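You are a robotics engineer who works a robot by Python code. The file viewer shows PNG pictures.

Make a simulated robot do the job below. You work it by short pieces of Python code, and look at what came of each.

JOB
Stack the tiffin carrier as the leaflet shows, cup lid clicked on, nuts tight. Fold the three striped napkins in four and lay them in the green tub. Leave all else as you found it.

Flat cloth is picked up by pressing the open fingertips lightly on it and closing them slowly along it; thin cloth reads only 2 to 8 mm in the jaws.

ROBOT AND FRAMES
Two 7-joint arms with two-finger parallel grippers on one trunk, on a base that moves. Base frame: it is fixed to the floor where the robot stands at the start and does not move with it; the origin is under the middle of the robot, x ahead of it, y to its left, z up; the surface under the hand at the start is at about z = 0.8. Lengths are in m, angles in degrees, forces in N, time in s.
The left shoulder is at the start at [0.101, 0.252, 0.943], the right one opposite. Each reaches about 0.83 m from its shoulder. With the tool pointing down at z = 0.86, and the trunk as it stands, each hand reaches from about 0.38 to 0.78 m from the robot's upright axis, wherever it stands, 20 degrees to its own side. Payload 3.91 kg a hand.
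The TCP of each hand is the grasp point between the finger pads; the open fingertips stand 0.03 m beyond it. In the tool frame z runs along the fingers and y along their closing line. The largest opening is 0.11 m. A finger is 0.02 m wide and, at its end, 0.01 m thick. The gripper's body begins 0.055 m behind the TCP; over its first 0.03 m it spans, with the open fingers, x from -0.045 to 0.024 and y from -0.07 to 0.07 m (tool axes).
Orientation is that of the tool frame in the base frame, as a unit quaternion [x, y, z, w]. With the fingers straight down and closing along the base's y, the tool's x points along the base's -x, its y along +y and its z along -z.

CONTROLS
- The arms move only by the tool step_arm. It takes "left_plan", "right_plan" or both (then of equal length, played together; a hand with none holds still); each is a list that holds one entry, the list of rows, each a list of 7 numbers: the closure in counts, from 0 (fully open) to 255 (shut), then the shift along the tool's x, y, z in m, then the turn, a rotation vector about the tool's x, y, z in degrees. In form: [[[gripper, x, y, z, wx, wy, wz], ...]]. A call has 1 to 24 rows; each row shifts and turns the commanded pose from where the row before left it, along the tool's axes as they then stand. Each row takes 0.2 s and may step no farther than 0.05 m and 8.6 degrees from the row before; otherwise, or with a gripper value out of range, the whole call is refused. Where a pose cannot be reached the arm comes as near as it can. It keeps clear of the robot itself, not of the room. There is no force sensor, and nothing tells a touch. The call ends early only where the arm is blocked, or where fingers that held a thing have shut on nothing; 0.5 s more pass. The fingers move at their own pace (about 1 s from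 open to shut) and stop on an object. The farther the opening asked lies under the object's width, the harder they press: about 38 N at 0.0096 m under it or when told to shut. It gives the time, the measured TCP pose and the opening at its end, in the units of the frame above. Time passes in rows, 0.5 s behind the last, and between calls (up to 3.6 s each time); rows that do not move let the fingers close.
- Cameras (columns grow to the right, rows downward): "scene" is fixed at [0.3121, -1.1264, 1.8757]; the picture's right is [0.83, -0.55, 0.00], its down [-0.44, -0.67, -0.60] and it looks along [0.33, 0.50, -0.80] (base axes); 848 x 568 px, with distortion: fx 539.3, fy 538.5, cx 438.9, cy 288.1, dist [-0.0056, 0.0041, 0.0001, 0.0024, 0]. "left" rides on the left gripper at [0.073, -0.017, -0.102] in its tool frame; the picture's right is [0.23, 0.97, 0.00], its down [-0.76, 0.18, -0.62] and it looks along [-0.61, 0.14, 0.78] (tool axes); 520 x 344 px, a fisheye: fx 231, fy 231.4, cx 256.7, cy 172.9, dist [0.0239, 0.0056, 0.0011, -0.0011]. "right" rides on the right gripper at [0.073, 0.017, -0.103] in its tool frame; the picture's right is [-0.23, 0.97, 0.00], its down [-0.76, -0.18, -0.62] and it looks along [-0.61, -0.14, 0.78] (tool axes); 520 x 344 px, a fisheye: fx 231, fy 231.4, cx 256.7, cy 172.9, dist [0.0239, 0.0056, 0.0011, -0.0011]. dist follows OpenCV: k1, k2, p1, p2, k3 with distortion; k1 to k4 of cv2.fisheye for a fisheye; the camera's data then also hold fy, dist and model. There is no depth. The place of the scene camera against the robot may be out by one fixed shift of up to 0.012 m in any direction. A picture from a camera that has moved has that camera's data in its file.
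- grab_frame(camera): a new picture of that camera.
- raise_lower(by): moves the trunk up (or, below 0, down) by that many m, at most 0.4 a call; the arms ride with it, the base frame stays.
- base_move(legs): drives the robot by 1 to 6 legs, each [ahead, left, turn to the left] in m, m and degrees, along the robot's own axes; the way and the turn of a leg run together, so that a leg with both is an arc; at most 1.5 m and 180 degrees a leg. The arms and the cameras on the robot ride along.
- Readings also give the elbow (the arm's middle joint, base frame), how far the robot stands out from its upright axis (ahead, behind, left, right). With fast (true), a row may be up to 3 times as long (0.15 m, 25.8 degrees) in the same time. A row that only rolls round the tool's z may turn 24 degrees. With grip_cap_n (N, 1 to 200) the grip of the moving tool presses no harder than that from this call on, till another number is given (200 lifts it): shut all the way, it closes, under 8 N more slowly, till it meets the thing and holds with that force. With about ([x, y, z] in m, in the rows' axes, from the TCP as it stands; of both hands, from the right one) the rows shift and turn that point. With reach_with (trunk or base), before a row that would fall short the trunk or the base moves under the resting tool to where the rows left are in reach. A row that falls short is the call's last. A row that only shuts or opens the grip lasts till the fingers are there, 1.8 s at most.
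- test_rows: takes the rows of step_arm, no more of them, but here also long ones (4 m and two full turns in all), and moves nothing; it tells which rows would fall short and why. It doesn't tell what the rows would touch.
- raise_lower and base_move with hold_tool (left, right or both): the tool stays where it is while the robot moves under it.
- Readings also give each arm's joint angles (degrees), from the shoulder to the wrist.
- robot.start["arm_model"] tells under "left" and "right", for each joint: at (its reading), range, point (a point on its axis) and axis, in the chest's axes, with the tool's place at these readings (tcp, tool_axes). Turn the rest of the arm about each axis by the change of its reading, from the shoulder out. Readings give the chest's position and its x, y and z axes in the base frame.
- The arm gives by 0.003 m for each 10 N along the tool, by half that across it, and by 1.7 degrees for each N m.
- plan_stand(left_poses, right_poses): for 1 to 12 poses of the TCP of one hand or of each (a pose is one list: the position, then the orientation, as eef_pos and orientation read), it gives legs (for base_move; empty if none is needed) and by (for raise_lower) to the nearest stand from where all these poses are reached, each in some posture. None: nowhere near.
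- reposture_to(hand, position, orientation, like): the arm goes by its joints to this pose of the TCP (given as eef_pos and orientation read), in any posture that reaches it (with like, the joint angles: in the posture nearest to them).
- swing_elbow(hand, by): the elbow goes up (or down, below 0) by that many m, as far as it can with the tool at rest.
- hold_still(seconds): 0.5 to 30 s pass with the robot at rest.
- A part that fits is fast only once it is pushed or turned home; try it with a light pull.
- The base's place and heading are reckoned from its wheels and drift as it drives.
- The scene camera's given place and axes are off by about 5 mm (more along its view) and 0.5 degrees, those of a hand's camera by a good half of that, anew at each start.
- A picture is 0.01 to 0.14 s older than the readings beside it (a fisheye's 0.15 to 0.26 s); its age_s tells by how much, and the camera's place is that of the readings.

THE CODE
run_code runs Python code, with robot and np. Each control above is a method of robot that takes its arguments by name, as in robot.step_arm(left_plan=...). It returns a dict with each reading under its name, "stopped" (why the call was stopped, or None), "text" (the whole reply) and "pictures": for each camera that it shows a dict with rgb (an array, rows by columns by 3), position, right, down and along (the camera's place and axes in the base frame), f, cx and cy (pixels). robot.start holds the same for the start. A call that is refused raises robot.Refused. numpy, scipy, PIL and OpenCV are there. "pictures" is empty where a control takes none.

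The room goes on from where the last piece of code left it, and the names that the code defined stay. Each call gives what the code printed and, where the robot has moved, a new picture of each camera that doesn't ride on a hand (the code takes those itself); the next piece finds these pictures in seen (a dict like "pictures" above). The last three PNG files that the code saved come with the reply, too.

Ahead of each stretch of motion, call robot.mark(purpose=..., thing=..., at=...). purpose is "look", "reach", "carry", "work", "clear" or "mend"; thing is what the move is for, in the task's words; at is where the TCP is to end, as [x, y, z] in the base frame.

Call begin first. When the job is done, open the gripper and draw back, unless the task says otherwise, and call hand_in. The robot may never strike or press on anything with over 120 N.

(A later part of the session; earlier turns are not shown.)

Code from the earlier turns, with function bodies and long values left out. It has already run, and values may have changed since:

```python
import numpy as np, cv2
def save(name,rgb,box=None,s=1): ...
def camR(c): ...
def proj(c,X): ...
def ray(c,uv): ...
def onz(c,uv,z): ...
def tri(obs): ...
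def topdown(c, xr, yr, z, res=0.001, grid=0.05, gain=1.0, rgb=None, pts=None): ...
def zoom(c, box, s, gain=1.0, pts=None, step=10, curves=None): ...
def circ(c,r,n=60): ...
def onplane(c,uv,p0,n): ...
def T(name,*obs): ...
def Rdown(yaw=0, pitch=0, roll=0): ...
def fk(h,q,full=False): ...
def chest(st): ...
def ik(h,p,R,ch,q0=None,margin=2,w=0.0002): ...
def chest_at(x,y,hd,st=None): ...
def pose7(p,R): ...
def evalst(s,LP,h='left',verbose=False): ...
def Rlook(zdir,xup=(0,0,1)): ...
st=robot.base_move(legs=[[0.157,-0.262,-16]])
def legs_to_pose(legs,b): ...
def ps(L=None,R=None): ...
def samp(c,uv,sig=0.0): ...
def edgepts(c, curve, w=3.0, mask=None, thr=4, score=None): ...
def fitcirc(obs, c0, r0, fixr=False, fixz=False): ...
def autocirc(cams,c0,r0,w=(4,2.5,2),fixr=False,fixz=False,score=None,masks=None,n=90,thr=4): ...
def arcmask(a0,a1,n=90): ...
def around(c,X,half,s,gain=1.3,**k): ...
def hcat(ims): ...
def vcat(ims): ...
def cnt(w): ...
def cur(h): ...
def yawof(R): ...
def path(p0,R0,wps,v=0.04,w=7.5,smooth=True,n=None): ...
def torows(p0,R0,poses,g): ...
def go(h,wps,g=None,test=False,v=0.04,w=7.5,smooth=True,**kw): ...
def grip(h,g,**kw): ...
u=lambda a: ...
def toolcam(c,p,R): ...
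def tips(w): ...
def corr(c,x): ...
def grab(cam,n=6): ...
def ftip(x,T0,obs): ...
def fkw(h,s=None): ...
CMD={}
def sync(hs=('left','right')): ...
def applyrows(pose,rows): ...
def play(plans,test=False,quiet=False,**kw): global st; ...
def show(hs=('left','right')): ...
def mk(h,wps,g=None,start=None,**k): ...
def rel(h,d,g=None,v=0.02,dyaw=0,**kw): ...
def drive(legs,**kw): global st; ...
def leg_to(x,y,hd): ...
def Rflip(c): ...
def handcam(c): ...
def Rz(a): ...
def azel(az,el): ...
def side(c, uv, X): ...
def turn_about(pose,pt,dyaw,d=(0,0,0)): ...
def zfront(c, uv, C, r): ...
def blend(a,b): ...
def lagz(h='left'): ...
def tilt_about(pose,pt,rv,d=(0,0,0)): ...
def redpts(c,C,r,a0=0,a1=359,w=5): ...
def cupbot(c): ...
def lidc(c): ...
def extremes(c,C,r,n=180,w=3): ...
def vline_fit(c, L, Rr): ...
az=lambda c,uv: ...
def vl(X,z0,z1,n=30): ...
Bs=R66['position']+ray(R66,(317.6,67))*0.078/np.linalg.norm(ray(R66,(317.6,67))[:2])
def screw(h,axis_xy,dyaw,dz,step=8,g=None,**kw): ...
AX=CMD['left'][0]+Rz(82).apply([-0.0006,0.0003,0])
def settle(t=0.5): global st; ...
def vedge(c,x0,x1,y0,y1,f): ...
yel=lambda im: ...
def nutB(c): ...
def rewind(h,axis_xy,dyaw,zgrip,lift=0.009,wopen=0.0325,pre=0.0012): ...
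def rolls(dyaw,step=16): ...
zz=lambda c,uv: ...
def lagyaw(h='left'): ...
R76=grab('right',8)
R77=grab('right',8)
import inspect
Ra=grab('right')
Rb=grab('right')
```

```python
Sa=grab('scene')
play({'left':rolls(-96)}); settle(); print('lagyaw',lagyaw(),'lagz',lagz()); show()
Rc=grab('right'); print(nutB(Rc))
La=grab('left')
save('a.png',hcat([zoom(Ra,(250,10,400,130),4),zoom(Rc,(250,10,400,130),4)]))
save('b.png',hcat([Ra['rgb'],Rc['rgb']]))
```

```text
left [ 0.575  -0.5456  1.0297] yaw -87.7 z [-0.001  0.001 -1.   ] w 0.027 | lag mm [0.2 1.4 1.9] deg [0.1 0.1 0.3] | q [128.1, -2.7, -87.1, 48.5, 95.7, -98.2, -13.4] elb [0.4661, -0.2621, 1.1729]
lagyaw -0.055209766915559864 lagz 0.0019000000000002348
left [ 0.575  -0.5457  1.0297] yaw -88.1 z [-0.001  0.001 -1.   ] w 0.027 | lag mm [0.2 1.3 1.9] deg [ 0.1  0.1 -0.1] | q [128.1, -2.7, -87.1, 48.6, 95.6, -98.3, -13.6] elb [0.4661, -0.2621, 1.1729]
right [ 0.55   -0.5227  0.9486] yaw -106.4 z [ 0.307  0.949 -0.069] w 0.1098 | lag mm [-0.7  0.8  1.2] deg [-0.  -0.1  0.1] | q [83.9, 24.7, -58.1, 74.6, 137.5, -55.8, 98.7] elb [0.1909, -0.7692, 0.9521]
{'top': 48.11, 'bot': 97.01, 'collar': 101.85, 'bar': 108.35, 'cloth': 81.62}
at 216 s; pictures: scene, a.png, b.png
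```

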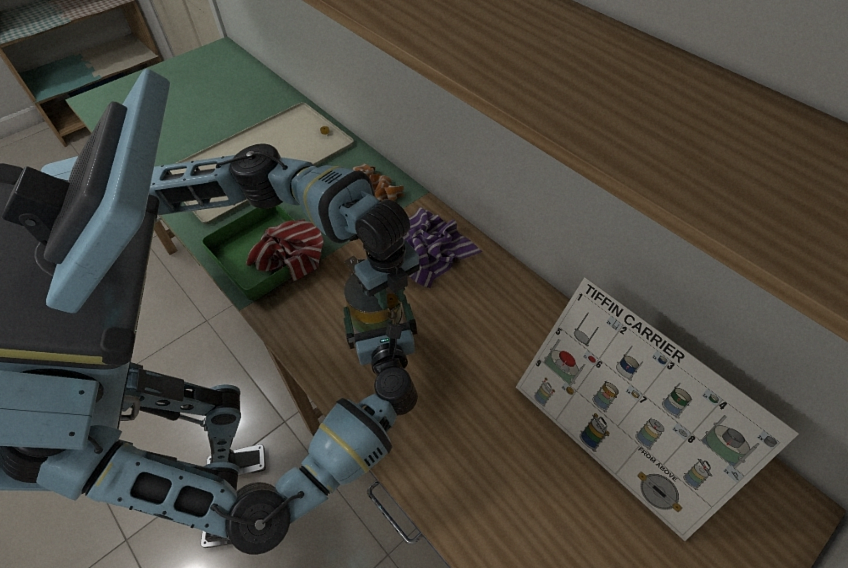

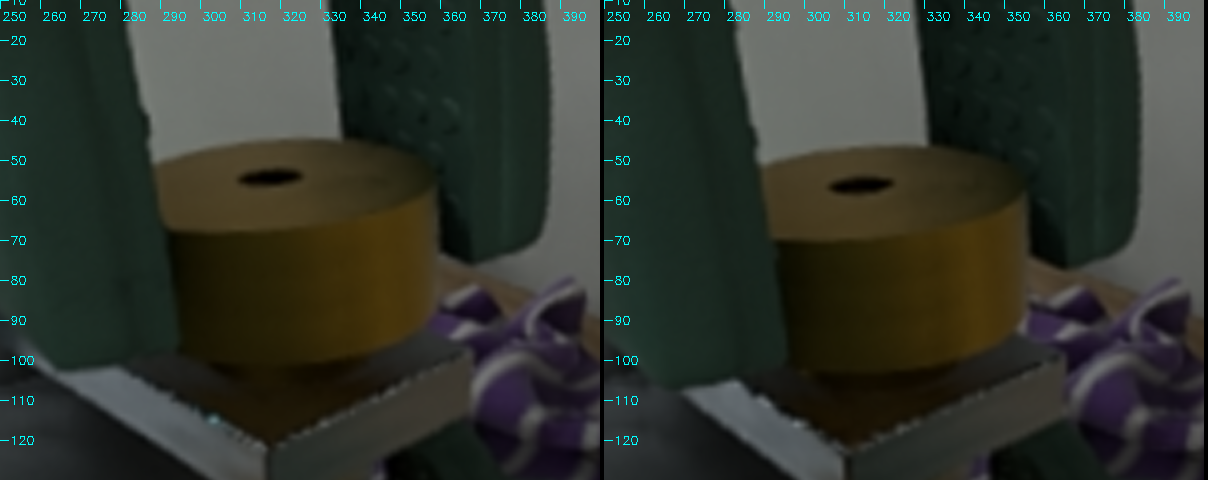

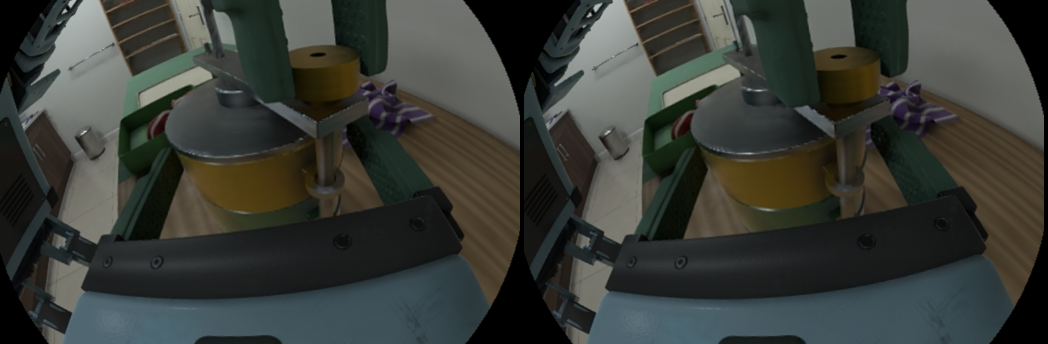

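```python
play({'left':rolls(-80)}); settle(); print('lagyaw',lagyaw(),'lagz',lagz()); 
Rd=grab('right'); print(nutB(Rd))
if lagyaw()<0.3:
    play({'left':rolls(-72)}); settle(); print('lagyaw',lagyaw(),'lagz',lagz()); show()
Re=grab('right'); print(nutB(Re))
save('a.png',hcat([zoom(Rd,(250,10,400,130),4),zoom(Re,(250,10,400,130),4)]))
save('b.png',hcat([Ra['rgb'],Re['rgb']]))
```

```text
left [ 0.5746 -0.5429  1.0295] yaw -167.1 z [-0.005  0.011 -1.   ] w 0.0251 | lag mm [-0.2  4.1  1.7] deg [0.7 0.3 0.9] | q [127.6, -2.7, -86.1, 48.6, 94.8, -99.3, -92.6] elb [0.466, -0.2619, 1.171]
lagyaw 0.8574849281679052 lagz 0.0017000000000002569
{'top': 43.83, 'bot': 91.85, 'collar': 100.95, 'bar': 109.88, 'cloth': 81.45}
{'top': 46.34, 'bot': 92.41, 'collar': 100.39, 'bar': 109.78, 'cloth': 81.43}
at 218 s; pictures: scene, a.png, b.png
```

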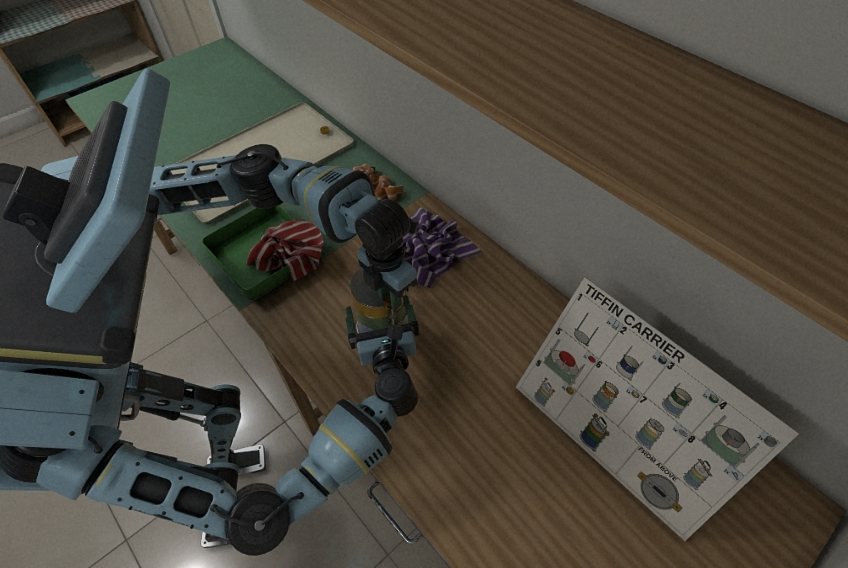

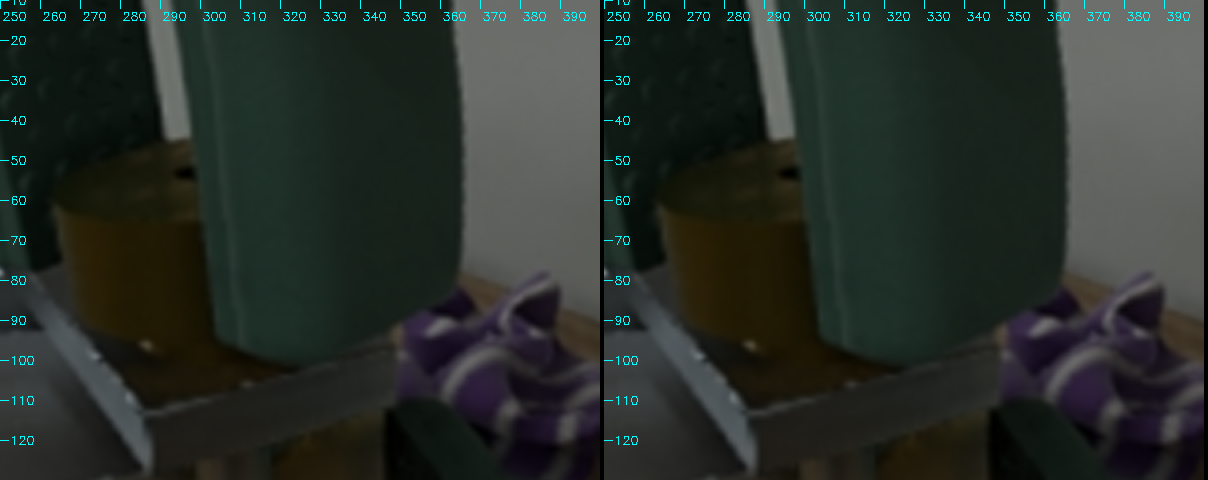

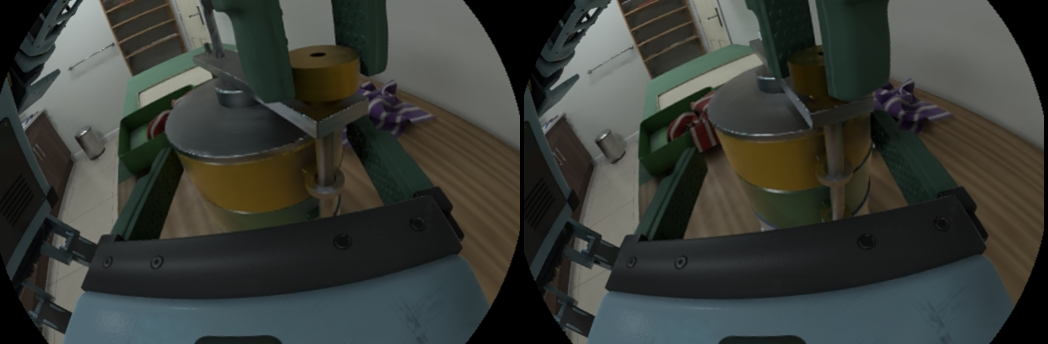

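```python
show()
Sb=grab('scene'); Lb=grab('left')
save('a.png',hcat([zoom(Sa,(310,230,450,390),4,gain=1.6),zoom(Sb,(310,230,450,390),4,gain=1.6)]))
save('b.png',zoom(Re,(100,0,440,260),3,gain=1.6))
save('c.png',hcat([zoom(La,(0,0,520,344),1.5,gain=1.5),zoom(Lb,(0,0,520,344),1.5,gain=1.5)]))
```

```text
left [ 0.5743 -0.5428  1.0295] yaw -167.1 z [-0.003  0.012 -1.   ] w 0.0251 | lag mm [-0.5  4.2  1.7] deg [0.7 0.2 0.9] | q [127.6, -2.6, -86.1, 48.9, 94.8, -99.3, -92.6] elb [0.4661, -0.261, 1.1708]
right [ 0.5531 -0.5264  0.9486] yaw -110.0 z [ 0.328  0.942 -0.072] w 0.1098 | lag mm [ 2.4 -2.9  1.2] deg [-0.1  0.1 -1.2] | q [83.7, 25.0, -58.0, 74.7, 137.4, -54.8, 99.0] elb [0.1888, -0.771, 0.9521]
at 218 s; pictures: a.png, b.png, c.png
```

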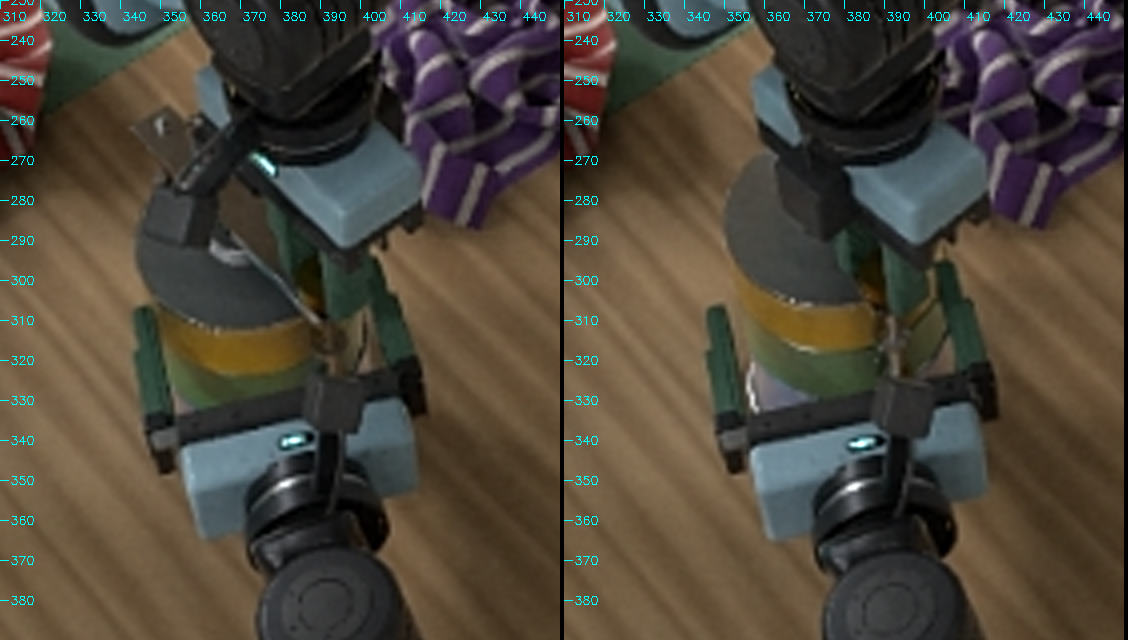

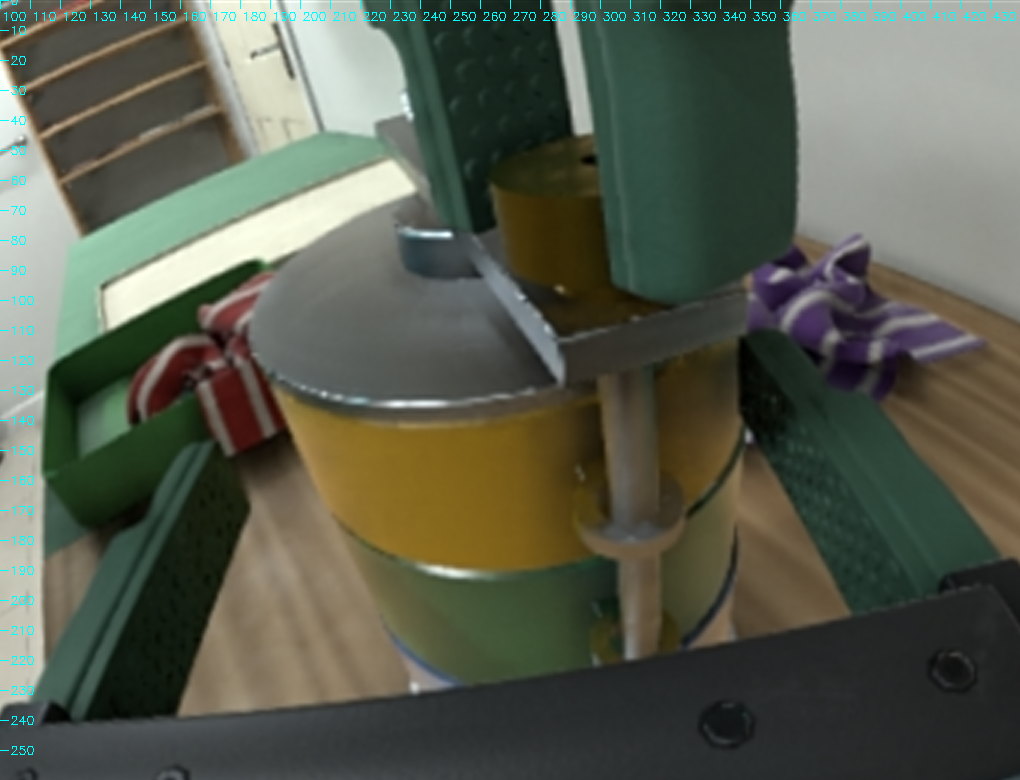

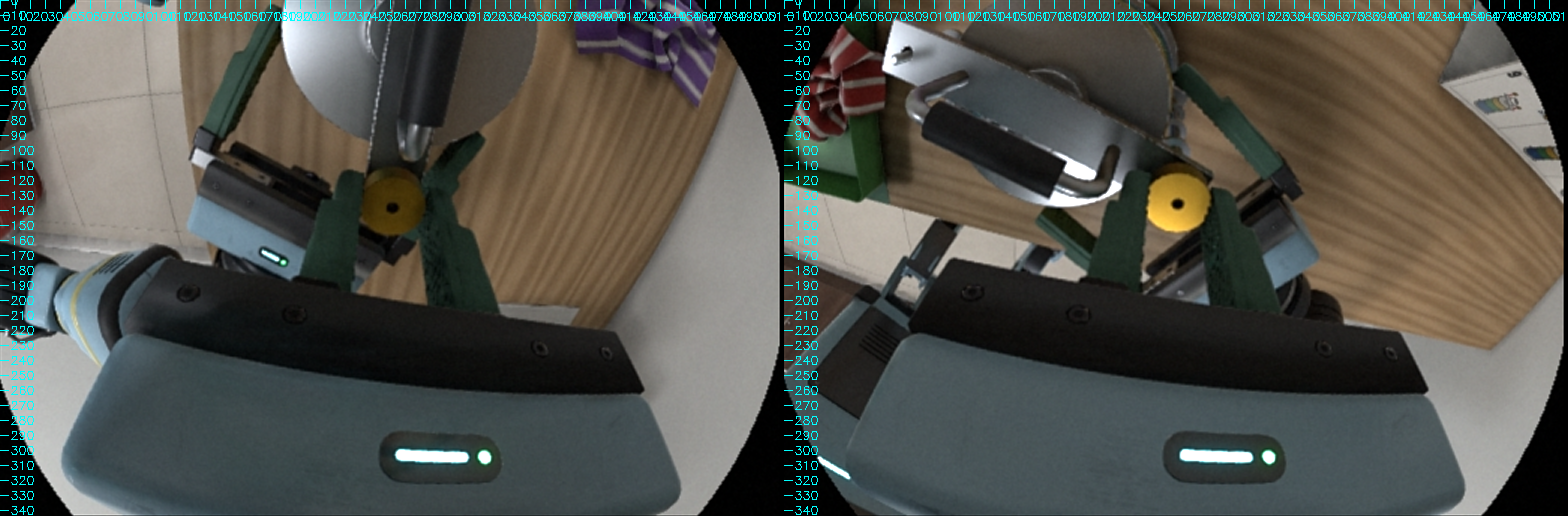

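```python
print('A now',onz(Lb,(80,37),1.004),'B',onz(Lb,(263,136),1.006))
play({'left':rolls(-24,step=8)}); settle(); print('lagyaw',lagyaw(),'lagz',lagz()); show()
Rf=grab('right'); Lc=grab('left')
save('a.png',hcat([zoom(Re,(230,10,380,140),4,gain=1.8),zoom(Rf,(230,10,380,140),4,gain=1.8)]))
save('c.png',hcat([zoom(Lb,(40,0,340,200),2.5,gain=1.2),zoom(Lc,(40,0,340,200),2.5,gain=1.2)]))
```

```text
A now [ 0.59311237 -0.40776002  1.004     ] B [ 0.5753539  -0.54219043  1.006     ]
left [ 0.5759 -0.542   1.0295] yaw 168.9 z [-0.009  0.015 -1.   ] w 0.0266 | lag mm [1.1 5.  1.7] deg [0.9 0.5 0.9] | q [126.9, -2.7, -84.6, 48.4, 93.3, -100.2, -116.8] elb [0.4669, -0.262, 1.168]
lagyaw 0.8639343055107283 lagz 0.0017000000000002569
left [ 0.576  -0.542   1.0295] yaw 168.9 z [-0.009  0.013 -1.   ] w 0.0266 | lag mm [1.2 5.  1.7] deg [0.7 0.5 0.9] | q [126.9, -2.7, -84.6, 48.4, 93.3, -100.2, -116.9] elb [0.4669, -0.262, 1.168]
right [ 0.5524 -0.5279  0.9487] yaw -109.7 z [ 0.333  0.941 -0.069] w 0.1098 | lag mm [ 1.7 -4.4  1.3] deg [ 0.   0.  -1.5] | q [83.6, 25.3, -57.9, 75.1, 137.4, -54.6, 99.1] elb [0.188, -0.7719, 0.9511]
at 219 s; pictures: scene, a.png, c.png
```

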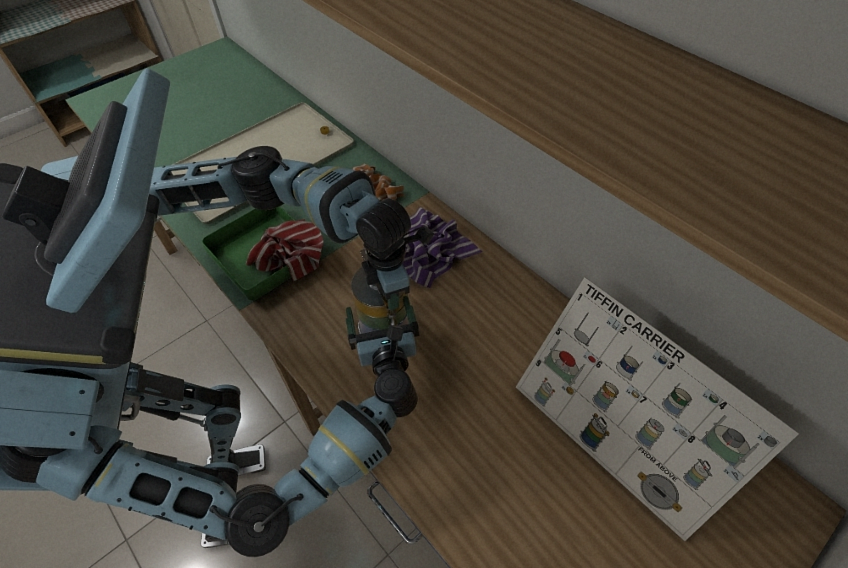

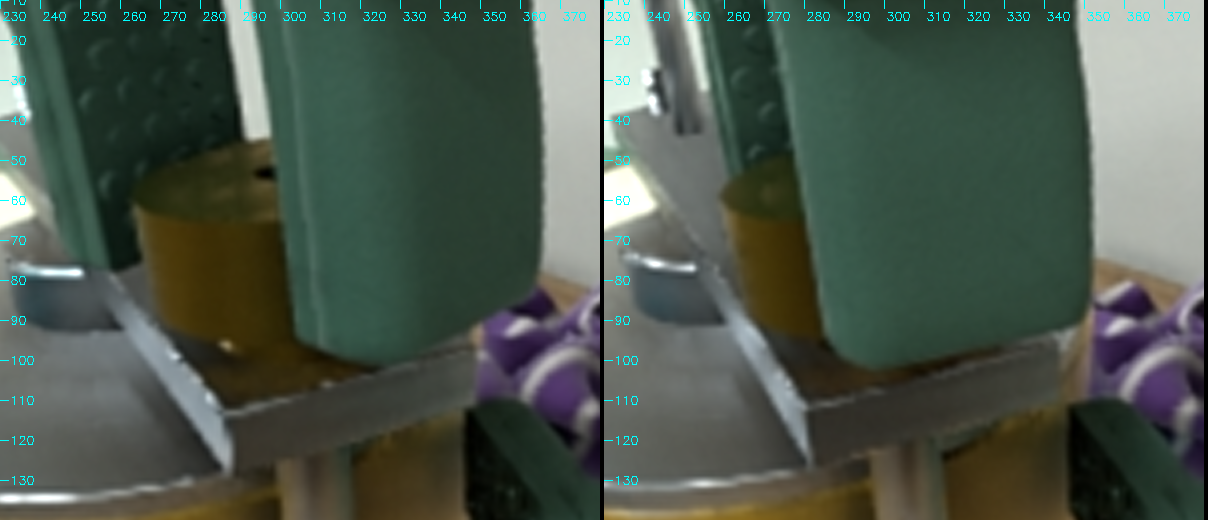

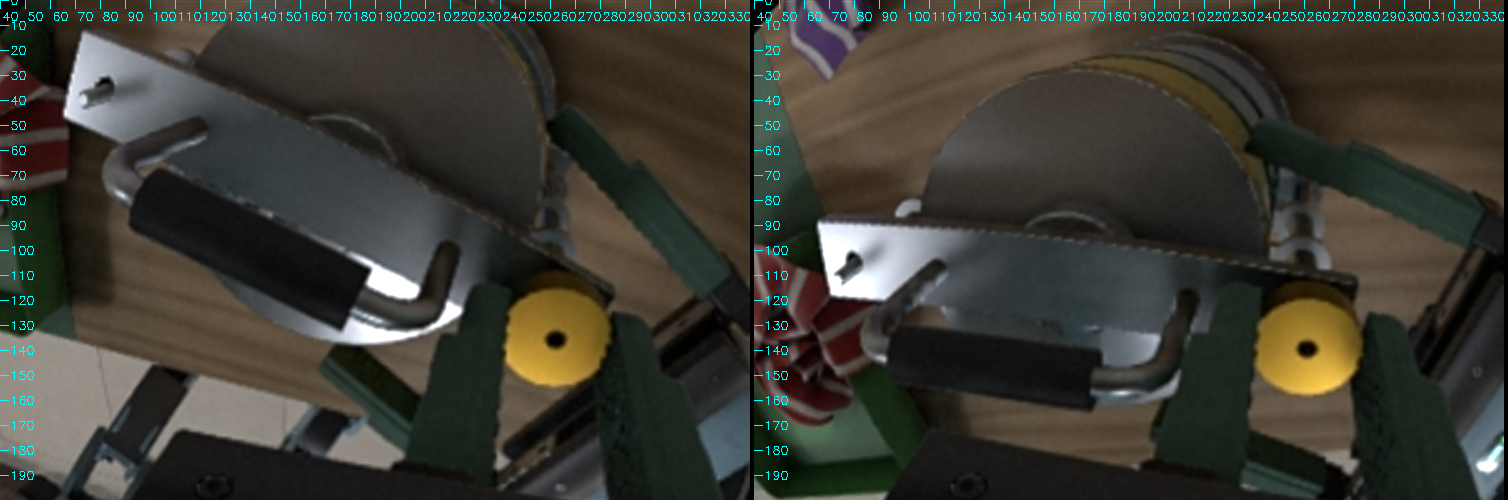

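```python
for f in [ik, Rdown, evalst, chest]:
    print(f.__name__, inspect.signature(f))
import subprocess
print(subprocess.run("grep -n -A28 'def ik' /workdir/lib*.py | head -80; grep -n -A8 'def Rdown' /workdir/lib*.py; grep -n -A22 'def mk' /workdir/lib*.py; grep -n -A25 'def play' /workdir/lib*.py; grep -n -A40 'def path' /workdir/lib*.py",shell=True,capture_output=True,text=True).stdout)
print([ (j['range']) for j in robot.start['arm_model']['left']['joints']] if 'joints' in robot.start['arm_model']['left'] else robot.start['arm_model']['left'].keys())
```

```text
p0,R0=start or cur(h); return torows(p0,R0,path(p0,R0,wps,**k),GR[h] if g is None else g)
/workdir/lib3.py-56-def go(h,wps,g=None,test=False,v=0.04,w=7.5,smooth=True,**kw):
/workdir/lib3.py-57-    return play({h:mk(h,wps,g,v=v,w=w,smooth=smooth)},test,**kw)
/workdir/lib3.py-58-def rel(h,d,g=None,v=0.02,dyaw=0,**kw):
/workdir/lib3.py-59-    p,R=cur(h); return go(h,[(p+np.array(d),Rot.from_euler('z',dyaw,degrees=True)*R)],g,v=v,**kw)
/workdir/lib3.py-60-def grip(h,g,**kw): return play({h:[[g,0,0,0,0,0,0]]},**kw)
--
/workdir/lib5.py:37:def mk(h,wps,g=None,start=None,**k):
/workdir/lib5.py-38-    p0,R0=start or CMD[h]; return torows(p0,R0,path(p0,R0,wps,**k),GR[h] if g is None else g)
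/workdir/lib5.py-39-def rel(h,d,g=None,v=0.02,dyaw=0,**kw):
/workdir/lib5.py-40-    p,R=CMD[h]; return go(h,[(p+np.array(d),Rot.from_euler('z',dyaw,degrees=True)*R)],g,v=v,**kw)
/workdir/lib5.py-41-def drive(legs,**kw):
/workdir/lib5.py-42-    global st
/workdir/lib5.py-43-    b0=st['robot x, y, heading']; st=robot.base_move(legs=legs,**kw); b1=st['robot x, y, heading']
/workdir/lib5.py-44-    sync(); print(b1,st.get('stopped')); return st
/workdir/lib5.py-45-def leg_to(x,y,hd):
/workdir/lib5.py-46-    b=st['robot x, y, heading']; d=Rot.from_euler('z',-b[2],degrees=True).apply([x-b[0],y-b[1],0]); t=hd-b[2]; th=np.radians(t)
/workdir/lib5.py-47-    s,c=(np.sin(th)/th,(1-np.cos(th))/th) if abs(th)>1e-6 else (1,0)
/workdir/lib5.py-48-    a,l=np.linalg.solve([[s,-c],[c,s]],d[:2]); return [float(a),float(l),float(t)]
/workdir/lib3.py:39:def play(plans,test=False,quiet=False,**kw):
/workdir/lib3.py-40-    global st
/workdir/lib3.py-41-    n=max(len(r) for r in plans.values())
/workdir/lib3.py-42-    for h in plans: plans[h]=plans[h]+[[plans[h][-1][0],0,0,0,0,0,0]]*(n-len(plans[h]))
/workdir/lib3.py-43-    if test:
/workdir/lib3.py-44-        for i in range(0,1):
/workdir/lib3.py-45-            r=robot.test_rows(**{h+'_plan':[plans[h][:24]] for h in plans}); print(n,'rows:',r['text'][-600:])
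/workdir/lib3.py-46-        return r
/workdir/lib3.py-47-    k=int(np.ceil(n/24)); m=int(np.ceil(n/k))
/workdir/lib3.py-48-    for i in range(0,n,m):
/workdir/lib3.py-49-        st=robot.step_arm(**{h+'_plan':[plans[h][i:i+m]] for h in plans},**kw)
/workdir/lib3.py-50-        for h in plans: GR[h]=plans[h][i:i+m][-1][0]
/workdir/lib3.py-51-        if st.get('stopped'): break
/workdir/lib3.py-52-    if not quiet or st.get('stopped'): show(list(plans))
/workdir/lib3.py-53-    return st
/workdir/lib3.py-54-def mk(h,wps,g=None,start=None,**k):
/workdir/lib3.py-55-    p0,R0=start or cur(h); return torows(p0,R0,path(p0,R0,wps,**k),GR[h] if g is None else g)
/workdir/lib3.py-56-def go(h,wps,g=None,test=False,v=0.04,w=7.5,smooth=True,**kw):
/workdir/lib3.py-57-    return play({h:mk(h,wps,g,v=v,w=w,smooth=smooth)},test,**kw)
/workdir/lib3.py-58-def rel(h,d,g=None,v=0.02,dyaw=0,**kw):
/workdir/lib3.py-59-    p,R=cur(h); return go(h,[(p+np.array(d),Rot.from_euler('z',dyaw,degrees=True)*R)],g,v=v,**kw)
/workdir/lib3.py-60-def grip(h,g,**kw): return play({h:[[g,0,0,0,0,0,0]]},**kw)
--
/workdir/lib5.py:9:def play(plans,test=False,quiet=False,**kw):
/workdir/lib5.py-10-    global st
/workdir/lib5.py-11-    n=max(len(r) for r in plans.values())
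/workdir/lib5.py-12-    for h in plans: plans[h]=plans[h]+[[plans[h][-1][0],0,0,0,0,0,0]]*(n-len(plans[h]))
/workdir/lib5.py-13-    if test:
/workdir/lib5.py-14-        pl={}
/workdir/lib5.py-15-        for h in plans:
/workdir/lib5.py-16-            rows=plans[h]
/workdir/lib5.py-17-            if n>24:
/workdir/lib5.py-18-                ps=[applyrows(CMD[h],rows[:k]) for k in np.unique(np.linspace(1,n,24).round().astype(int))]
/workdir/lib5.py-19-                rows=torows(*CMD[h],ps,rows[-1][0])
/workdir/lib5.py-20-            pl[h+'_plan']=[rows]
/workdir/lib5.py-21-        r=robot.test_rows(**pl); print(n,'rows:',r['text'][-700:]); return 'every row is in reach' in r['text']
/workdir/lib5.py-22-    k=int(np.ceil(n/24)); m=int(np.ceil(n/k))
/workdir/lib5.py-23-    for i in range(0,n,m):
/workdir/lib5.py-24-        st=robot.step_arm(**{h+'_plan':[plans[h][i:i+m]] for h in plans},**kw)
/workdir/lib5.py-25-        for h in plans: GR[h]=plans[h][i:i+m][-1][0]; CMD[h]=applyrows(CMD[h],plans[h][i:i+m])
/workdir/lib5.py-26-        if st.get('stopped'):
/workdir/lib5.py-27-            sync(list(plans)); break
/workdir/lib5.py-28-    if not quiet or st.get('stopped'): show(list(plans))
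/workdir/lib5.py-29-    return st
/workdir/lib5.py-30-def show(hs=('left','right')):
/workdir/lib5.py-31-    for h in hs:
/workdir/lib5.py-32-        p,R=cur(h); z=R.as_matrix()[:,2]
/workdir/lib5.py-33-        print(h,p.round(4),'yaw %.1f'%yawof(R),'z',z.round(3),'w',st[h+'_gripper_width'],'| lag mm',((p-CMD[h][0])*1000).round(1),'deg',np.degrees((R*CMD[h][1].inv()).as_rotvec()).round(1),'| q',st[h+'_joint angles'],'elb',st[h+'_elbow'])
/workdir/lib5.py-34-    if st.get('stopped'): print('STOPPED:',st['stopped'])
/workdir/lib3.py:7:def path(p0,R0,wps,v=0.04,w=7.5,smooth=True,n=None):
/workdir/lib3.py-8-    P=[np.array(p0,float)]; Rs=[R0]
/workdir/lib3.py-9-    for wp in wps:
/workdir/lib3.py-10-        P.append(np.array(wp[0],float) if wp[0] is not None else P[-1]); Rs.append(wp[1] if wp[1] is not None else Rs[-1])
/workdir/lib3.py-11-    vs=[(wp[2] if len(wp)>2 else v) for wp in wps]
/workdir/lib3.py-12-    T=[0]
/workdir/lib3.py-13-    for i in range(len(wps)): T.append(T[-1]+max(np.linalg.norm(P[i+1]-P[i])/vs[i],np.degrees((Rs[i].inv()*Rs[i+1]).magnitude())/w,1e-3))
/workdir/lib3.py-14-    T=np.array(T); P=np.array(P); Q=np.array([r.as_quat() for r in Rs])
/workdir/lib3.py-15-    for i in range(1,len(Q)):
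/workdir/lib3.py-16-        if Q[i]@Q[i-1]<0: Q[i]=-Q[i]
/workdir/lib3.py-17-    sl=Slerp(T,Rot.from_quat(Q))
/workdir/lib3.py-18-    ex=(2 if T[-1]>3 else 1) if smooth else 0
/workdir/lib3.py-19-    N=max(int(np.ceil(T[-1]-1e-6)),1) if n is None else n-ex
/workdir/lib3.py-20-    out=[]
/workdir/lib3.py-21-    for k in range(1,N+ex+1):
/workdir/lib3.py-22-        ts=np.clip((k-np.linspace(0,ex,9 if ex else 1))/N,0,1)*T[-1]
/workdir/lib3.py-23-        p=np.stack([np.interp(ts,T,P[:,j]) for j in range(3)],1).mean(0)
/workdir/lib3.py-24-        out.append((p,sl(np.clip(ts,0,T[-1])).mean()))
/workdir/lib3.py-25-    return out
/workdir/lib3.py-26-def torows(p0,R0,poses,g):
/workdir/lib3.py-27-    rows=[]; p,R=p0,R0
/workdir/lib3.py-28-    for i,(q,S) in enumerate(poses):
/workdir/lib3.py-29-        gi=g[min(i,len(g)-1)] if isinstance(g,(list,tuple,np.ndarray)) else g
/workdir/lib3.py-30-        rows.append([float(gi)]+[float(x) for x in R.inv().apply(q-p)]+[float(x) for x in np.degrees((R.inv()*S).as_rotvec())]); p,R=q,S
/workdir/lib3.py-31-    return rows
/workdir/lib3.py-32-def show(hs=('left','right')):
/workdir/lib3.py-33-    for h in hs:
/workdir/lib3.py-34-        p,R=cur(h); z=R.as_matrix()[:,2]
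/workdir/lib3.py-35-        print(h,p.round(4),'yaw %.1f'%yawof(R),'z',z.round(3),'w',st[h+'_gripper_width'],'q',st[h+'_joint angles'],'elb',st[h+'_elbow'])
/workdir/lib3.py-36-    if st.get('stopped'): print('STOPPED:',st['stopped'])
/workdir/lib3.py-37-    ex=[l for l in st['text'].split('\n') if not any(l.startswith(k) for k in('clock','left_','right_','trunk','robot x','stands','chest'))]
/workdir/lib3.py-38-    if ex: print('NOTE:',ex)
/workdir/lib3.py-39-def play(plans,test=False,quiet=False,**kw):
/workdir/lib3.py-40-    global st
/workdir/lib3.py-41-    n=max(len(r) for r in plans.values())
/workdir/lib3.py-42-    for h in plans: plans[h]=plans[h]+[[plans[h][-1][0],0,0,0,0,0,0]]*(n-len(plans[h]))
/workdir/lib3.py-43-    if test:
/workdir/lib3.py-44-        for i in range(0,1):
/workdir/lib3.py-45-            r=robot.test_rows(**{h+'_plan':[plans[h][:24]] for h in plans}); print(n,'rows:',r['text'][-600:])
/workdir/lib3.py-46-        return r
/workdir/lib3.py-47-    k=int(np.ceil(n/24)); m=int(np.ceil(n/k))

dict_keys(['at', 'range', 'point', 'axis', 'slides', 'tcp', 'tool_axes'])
at 219 s; pictures: none, as the robot has not moved
```

```python
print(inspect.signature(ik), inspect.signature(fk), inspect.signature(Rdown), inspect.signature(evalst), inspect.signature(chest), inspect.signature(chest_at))
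print(subprocess.run("cat /workdir/lib4.py; grep -h -A6 'def Rdown' /workdir/lib*.py; ls /workdir",shell=True,capture_output=True,text=True).stdout[:9000])
print(robot.start['arm_model']['left']['range'],robot.start['arm_model']['right']['range'])
```

```text
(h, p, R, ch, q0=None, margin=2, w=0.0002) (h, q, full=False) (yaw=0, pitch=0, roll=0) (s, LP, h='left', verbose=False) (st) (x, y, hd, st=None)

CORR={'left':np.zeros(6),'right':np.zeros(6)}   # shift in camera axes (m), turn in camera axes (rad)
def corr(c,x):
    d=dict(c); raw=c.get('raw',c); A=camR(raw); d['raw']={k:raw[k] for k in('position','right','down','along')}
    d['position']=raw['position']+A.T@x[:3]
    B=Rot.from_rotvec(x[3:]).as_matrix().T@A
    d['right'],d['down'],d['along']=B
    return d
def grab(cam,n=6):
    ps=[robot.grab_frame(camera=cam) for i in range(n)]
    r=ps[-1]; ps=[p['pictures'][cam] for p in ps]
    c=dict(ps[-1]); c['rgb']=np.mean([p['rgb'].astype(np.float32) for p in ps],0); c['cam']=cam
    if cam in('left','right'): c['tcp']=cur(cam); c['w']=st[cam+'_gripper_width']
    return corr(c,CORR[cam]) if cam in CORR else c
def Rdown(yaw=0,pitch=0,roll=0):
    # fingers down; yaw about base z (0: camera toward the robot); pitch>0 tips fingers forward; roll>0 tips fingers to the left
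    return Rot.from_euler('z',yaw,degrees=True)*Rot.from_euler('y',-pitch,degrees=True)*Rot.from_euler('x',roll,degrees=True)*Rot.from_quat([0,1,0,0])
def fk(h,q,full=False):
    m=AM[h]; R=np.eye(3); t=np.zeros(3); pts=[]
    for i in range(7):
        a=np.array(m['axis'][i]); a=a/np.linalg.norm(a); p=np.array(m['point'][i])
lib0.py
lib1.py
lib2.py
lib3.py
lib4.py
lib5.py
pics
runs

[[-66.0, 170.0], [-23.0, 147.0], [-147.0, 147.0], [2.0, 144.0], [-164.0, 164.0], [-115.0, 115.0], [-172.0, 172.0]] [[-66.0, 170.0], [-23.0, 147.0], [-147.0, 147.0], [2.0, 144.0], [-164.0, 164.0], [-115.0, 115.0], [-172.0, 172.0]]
at 219 s; pictures: none, as the robot has not moved
```

```python
ch=chest(st)
q0=np.array(st['left_joint angles'])
N2=np.array([0.789,0.277,0.8185]); A2=np.array([0.593,-0.408,1.004])
def tiltpose(nut_top,alpha,tilt,top=True,depth=0.0085,ahead=0.002):
    # lower fingertip corner K lies 'depth' under the nut's top and 'ahead' behind the nut's axis
    R=Rdown(alpha+180,-tilt) if top else Rdown(alpha,tilt)
    z=R.as_matrix()[:,2]; a=np.array([np.cos(np.radians(alpha)),np.sin(np.radians(alpha)),0])
    e=a*np.cos(np.radians(tilt))+np.array([0,0,np.sin(np.radians(tilt))])
    K=nut_top-np.array([0,0,depth])-a*ahead
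    return K+0.010*e-0.032*z,R
for tilt in (22,25,28,31,35):
  for top in (True,False):
    p,R=tiltpose(N2,30,tilt,top)
    r=ik('left',p,R,ch)
    print(tilt,top,p.round(4),[np.round(x,3) for x in r])
for al in (0,-30,-50,-70,-90):
    p,R=tiltpose(A2+[0,0,0.012],al,28,True); print(al,p.round(4),[np.round(x,3) for x in ik('left',p,R,ch)])
```

```text
22 True [0.7849 0.2746 0.8434] [array([ 101.697,   62.279,  -81.901,   19.164,   90.024,  -58.41 ,
       -170.   ]), np.float64(0.001), np.float64(0.354), array([[ 0.155, -0.159,  1.117],
       [ 0.181, -0.094,  1.117],
       [ 0.256, -0.029,  1.103],
       [ 0.45 ,  0.099,  1.068],
       [ 0.53 ,  0.162,  1.054],
       [ 0.721,  0.238,  1.019],
       [ 0.739,  0.248,  0.969]])]
22 False [0.7849 0.2746 0.8434] [array([ 105.573,   58.258, -101.213,   10.75 ,  109.02 ,  -57.265,
          4.346]), np.float64(0.0), np.float64(0.081), array([[ 0.155, -0.159,  1.117],
       [ 0.181, -0.094,  1.117],
       [ 0.261, -0.035,  1.105],
       [ 0.463,  0.079,  1.066],
       [ 0.539,  0.148,  1.058],
       [ 0.723,  0.239,  1.02 ],
       [ 0.741,  0.249,  0.969]])]
25 True [0.7834 0.2738 0.8432] [array([ 108.416,   67.485, -102.818,   30.434,  100.069,  -51.481,
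       -162.968]), np.float64(0.0), np.float64(0.0), array([[ 0.155, -0.159,  1.117],
       [ 0.181, -0.094,  1.117],
       [ 0.251, -0.023,  1.11 ],
       [ 0.434,  0.122,  1.083],
       [ 0.52 ,  0.177,  1.067],
       [ 0.714,  0.234,  1.015],
       [ 0.734,  0.245,  0.966]])]
25 False [0.7834 0.2738 0.8432] [array([ 110.118,   67.332, -106.973,   30.481,  102.73 ,  -50.761,
         16.881]), np.float64(0.0), np.float64(0.0), array([[ 0.155, -0.159,  1.117],
       [ 0.181, -0.094,  1.117],
       [ 0.252, -0.023,  1.111],
       [ 0.435,  0.121,  1.085],
       [ 0.52 ,  0.176,  1.07 ],
       [ 0.714,  0.234,  1.015],
       [ 0.734,  0.245,  0.966]])]
28 True [0.7819 0.2729 0.8429] [array([ 111.433,   71.159, -107.774,   38.81 ,   96.729,  -46.847,
       -156.337]), np.float64(0.0), np.float64(0.0), array([[ 0.155, -0.159,  1.117],
       [ 0.181, -0.094,  1.117],
       [ 0.247, -0.019,  1.113],
       [ 0.421,  0.138,  1.091],
       [ 0.509,  0.186,  1.071],
       [ 0.705,  0.228,  1.011],
       [ 0.727,  0.241,  0.962]])]
28 False [0.7819 0.2729 0.8429] [array([ 113.091,   70.983, -111.027,   38.842,   98.455,  -46.234,
         23.578]), np.float64(0.0), np.float64(0.0), array([[ 0.155, -0.159,  1.117],
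       [ 0.181, -0.094,  1.117],
       [ 0.247, -0.019,  1.114],
       [ 0.421,  0.137,  1.093],
       [ 0.51 ,  0.186,  1.073],
       [ 0.705,  0.228,  1.011],
       [ 0.727,  0.241,  0.962]])]
31 True [0.7804 0.272  0.8426] [array([ 114.593,   73.708, -112.593,   44.982,   92.799,  -42.685,
       -150.231]), np.float64(0.0), np.float64(0.0), array([[ 0.155, -0.159,  1.117],
       [ 0.181, -0.094,  1.117],
       [ 0.244, -0.016,  1.115],
       [ 0.41 ,  0.149,  1.097],
       [ 0.501,  0.192,  1.074],
       [ 0.696,  0.223,  1.005],
       [ 0.72 ,  0.237,  0.958]])]
31 False [0.7804 0.272  0.8426] [array([ 115.453,   73.614, -114.081,   45.007,   93.45 ,  -42.4  ,
         29.77 ]), np.float64(0.0), np.float64(0.0), array([[ 0.155, -0.159,  1.117],
       [ 0.181, -0.094,  1.117],
       [ 0.244, -0.016,  1.115],
       [ 0.411,  0.148,  1.098],
       [ 0.501,  0.192,  1.075],
       [ 0.696,  0.223,  1.005],
       [ 0.72 ,  0.237,  0.958]])]
35 True [0.7785 0.2709 0.8419] [array([ 119.099,   76.155, -119.172,   51.452,   86.335,  -37.715,
       -141.731]), np.float64(0.0), np.float64(0.0), array([[ 0.155, -0.159,  1.117],
       [ 0.181, -0.094,  1.117],
       [ 0.241, -0.014,  1.117],
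       [ 0.4  ,  0.159,  1.103],
       [ 0.491,  0.197,  1.075],
       [ 0.684,  0.216,  0.998],
       [ 0.711,  0.232,  0.953]])]
35 False [0.7785 0.2709 0.8419] [array([ 117.738,   76.336, -117.051,   51.472,   85.565,  -38.11 ,
         38.246]), np.float64(0.0), np.float64(0.0), array([[ 0.155, -0.159,  1.117],
       [ 0.181, -0.094,  1.117],
       [ 0.24 , -0.013,  1.116],
       [ 0.399,  0.159,  1.101],
       [ 0.491,  0.197,  1.074],
       [ 0.684,  0.216,  0.998],
       [ 0.711,  0.232,  0.953]])]
0 [ 0.5848 -0.408   1.0404] [array([ 143.822,   24.393, -106.006,  101.036,   83.757,  -84.236,
        -82.183]), np.float64(0.0), np.float64(0.0), array([[ 0.155, -0.159,  1.117],
       [ 0.181, -0.094,  1.117],
       [ 0.273, -0.087,  1.156],
       [ 0.49 , -0.101,  1.244],
       [ 0.511, -0.202,  1.24 ],
       [ 0.496, -0.408,  1.208],
       [ 0.521, -0.408,  1.16 ]])]
-30 [ 0.5859 -0.4039  1.0404] [array([ 163.502,   25.009, -145.   ,   93.477,  158.39 ,  -34.549,
        170.   ]), np.float64(0.032), np.float64(32.385), array([[ 0.155, -0.159,  1.117],
       [ 0.181, -0.094,  1.117],
       [ 0.257, -0.079,  1.181],
       [ 0.447, -0.068,  1.318],
       [ 0.515, -0.142,  1.292],
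       [ 0.608, -0.304,  1.199],
       [ 0.611, -0.334,  1.154]])]
-50 [ 0.5877 -0.4017  1.0404] [array([ 166.197,   23.244, -145.   ,   95.886,  150.594,  -36.558,
        170.   ]), np.float64(0.018), np.float64(16.571), array([[ 0.155, -0.159,  1.117],
       [ 0.181, -0.094,  1.117],
       [ 0.253, -0.081,  1.184],
       [ 0.437, -0.075,  1.331],
       [ 0.501, -0.15 ,  1.306],
       [ 0.589, -0.315,  1.212],
       [ 0.594, -0.341,  1.164]])]
-70 [ 0.5902 -0.4003  1.0404] [array([ 168.   ,   23.217, -145.   ,  101.026,  141.321,  -33.358,
        170.   ]), np.float64(0.003), np.float64(1.364), array([[ 0.155, -0.159,  1.117],
       [ 0.181, -0.094,  1.117],
       [ 0.251, -0.08 ,  1.186],
       [ 0.43 , -0.072,  1.338],
       [ 0.49 , -0.151,  1.309],
       [ 0.566, -0.316,  1.208],
       [ 0.574, -0.341,  1.159]])]
-90 [ 0.593  -0.3998  1.0404] [array([ 141.871,   38.991, -107.156,   95.753,  115.319,  -59.346,
        163.674]), np.float64(0.0), np.float64(0.0), array([[ 0.155, -0.159,  1.117],
       [ 0.181, -0.094,  1.117],
       [ 0.271, -0.063,  1.147],
       [ 0.491, -0.02 ,  1.218],
       [ 0.543, -0.108,  1.221],
       [ 0.593, -0.311,  1.208],
       [ 0.593, -0.336,  1.16 ]])]
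at 219 s; pictures: none, as the robot has not moved
```

```python
pN,RN=tiltpose(N2,32,30,True); zN=RN.as_matrix()[:,2]
pre=pN+np.array([-0.012,-0.008,0.040])
p0,R0=CMD['left']
go_=cnt(0.0325)
rows=[[go_,0,0,0,0,0,0],[go_,0,0,0,0,0,0]]
wps=[(p0+[0,0,0.035],R0,0.015),(p0+[0.0,0.02,0.08],R0,0.03),([0.62,-0.30,1.10],Rdown(185,-10)),([0.70,0.05,1.0],Rdown(205,-26)),(pre+[-0.01,-0.02,0.03],RN),(pre,RN,0.02)]
poses=path(p0,R0,wps,v=0.045)
gs=[go_]*6+[cnt(0.045)]*60
rows+=torows(p0,R0,poses,gs)
ok=play({'left':list(rows)},test=True)
if ok:
    robot.mark(purpose="clear",thing="nut",at=[float(x) for x in p0+[0,0.02,0.08]])
    play({'left':rows[:7]},quiet=True) if False else None
```

```text
29 rows: every row is in reach
at 219 s; pictures: scene
```

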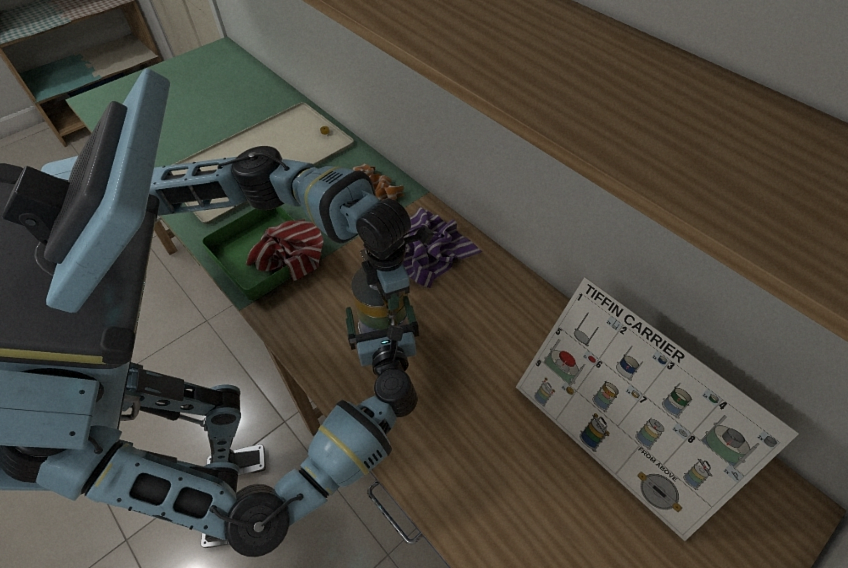

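```python
robot.mark(purpose="reach",thing="nut",at=[float(x) for x in pN])
play({'left':rows}); settle(); show()
L1=grab('left'); R1=grab('right'); S1=grab('scene')
pp=proj(L1,N2); print(pp)
save('a.png',zoom(L1,(0,0,520,344),2,gain=1.2,pts=[pp]))
save('b.png',zoom(R1,(100,0,440,260),3,gain=1.6))
```

```text
left [0.7691 0.2659 0.884 ] yaw -148.1 z [ 0.428  0.267 -0.864] w 0.0445 | lag mm [0.  1.8 1.3] deg [ 0.2 -0.2 -0.1] | q [118.4, 79.2, -104.8, 54.0, 81.4, -52.1, -144.0] elb [0.3889, 0.1679, 1.1079]
left [0.7691 0.2657 0.8842] yaw -148.1 z [ 0.428  0.267 -0.864] w 0.0445 | lag mm [0.  1.6 1.5] deg [ 0.2 -0.2 -0.1] | q [118.4, 79.2, -104.8, 54.1, 81.3, -52.1, -143.9] elb [0.3889, 0.1679, 1.1079]
right [ 0.5509 -0.5245  0.9479] yaw -108.2 z [ 0.314  0.947 -0.07 ] w 0.1098 | lag mm [ 0.2 -1.   0.5] deg [-0.  -0.  -0.4] | q [83.8, 24.9, -58.1, 74.9, 137.4, -55.4, 98.9] elb [0.1899, -0.77, 0.9511]
[258.77083804 124.95764076]
Traceback (most recent call last):
  File "code114", line 5, in <module>
    save('a.png',zoom(L1,(0,0,520,344),2,gain=1.2,pts=[pp]))
                 ~~~~^^^^^^^^^^^^^^^^^^^^^^^^^^^^^^^^^^^^^^
ValueError: cannot reshape array of size 2 into shape (3)
at 227 s; pictures: scene
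```

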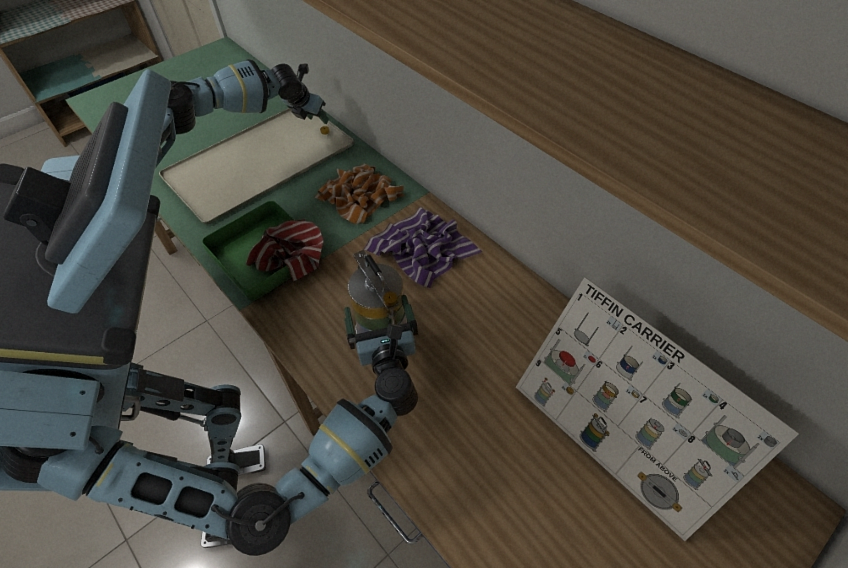

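```python
save('a.png',zoom(L1,(0,0,520,344),2,gain=1.2,pts=[N2]))
save('b.png',zoom(R1,(100,0,440,260),3,gain=1.6))
save('c.png',zoom(L1,(220,80,310,170),8,gain=1.2,pts=[N2]))
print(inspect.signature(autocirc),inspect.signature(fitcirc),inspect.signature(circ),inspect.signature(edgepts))
```

```text
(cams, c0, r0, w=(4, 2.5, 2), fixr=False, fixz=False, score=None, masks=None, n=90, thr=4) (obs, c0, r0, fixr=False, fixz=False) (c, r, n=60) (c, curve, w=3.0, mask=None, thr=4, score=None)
at 227 s; pictures: a.png, b.png, c.png
```

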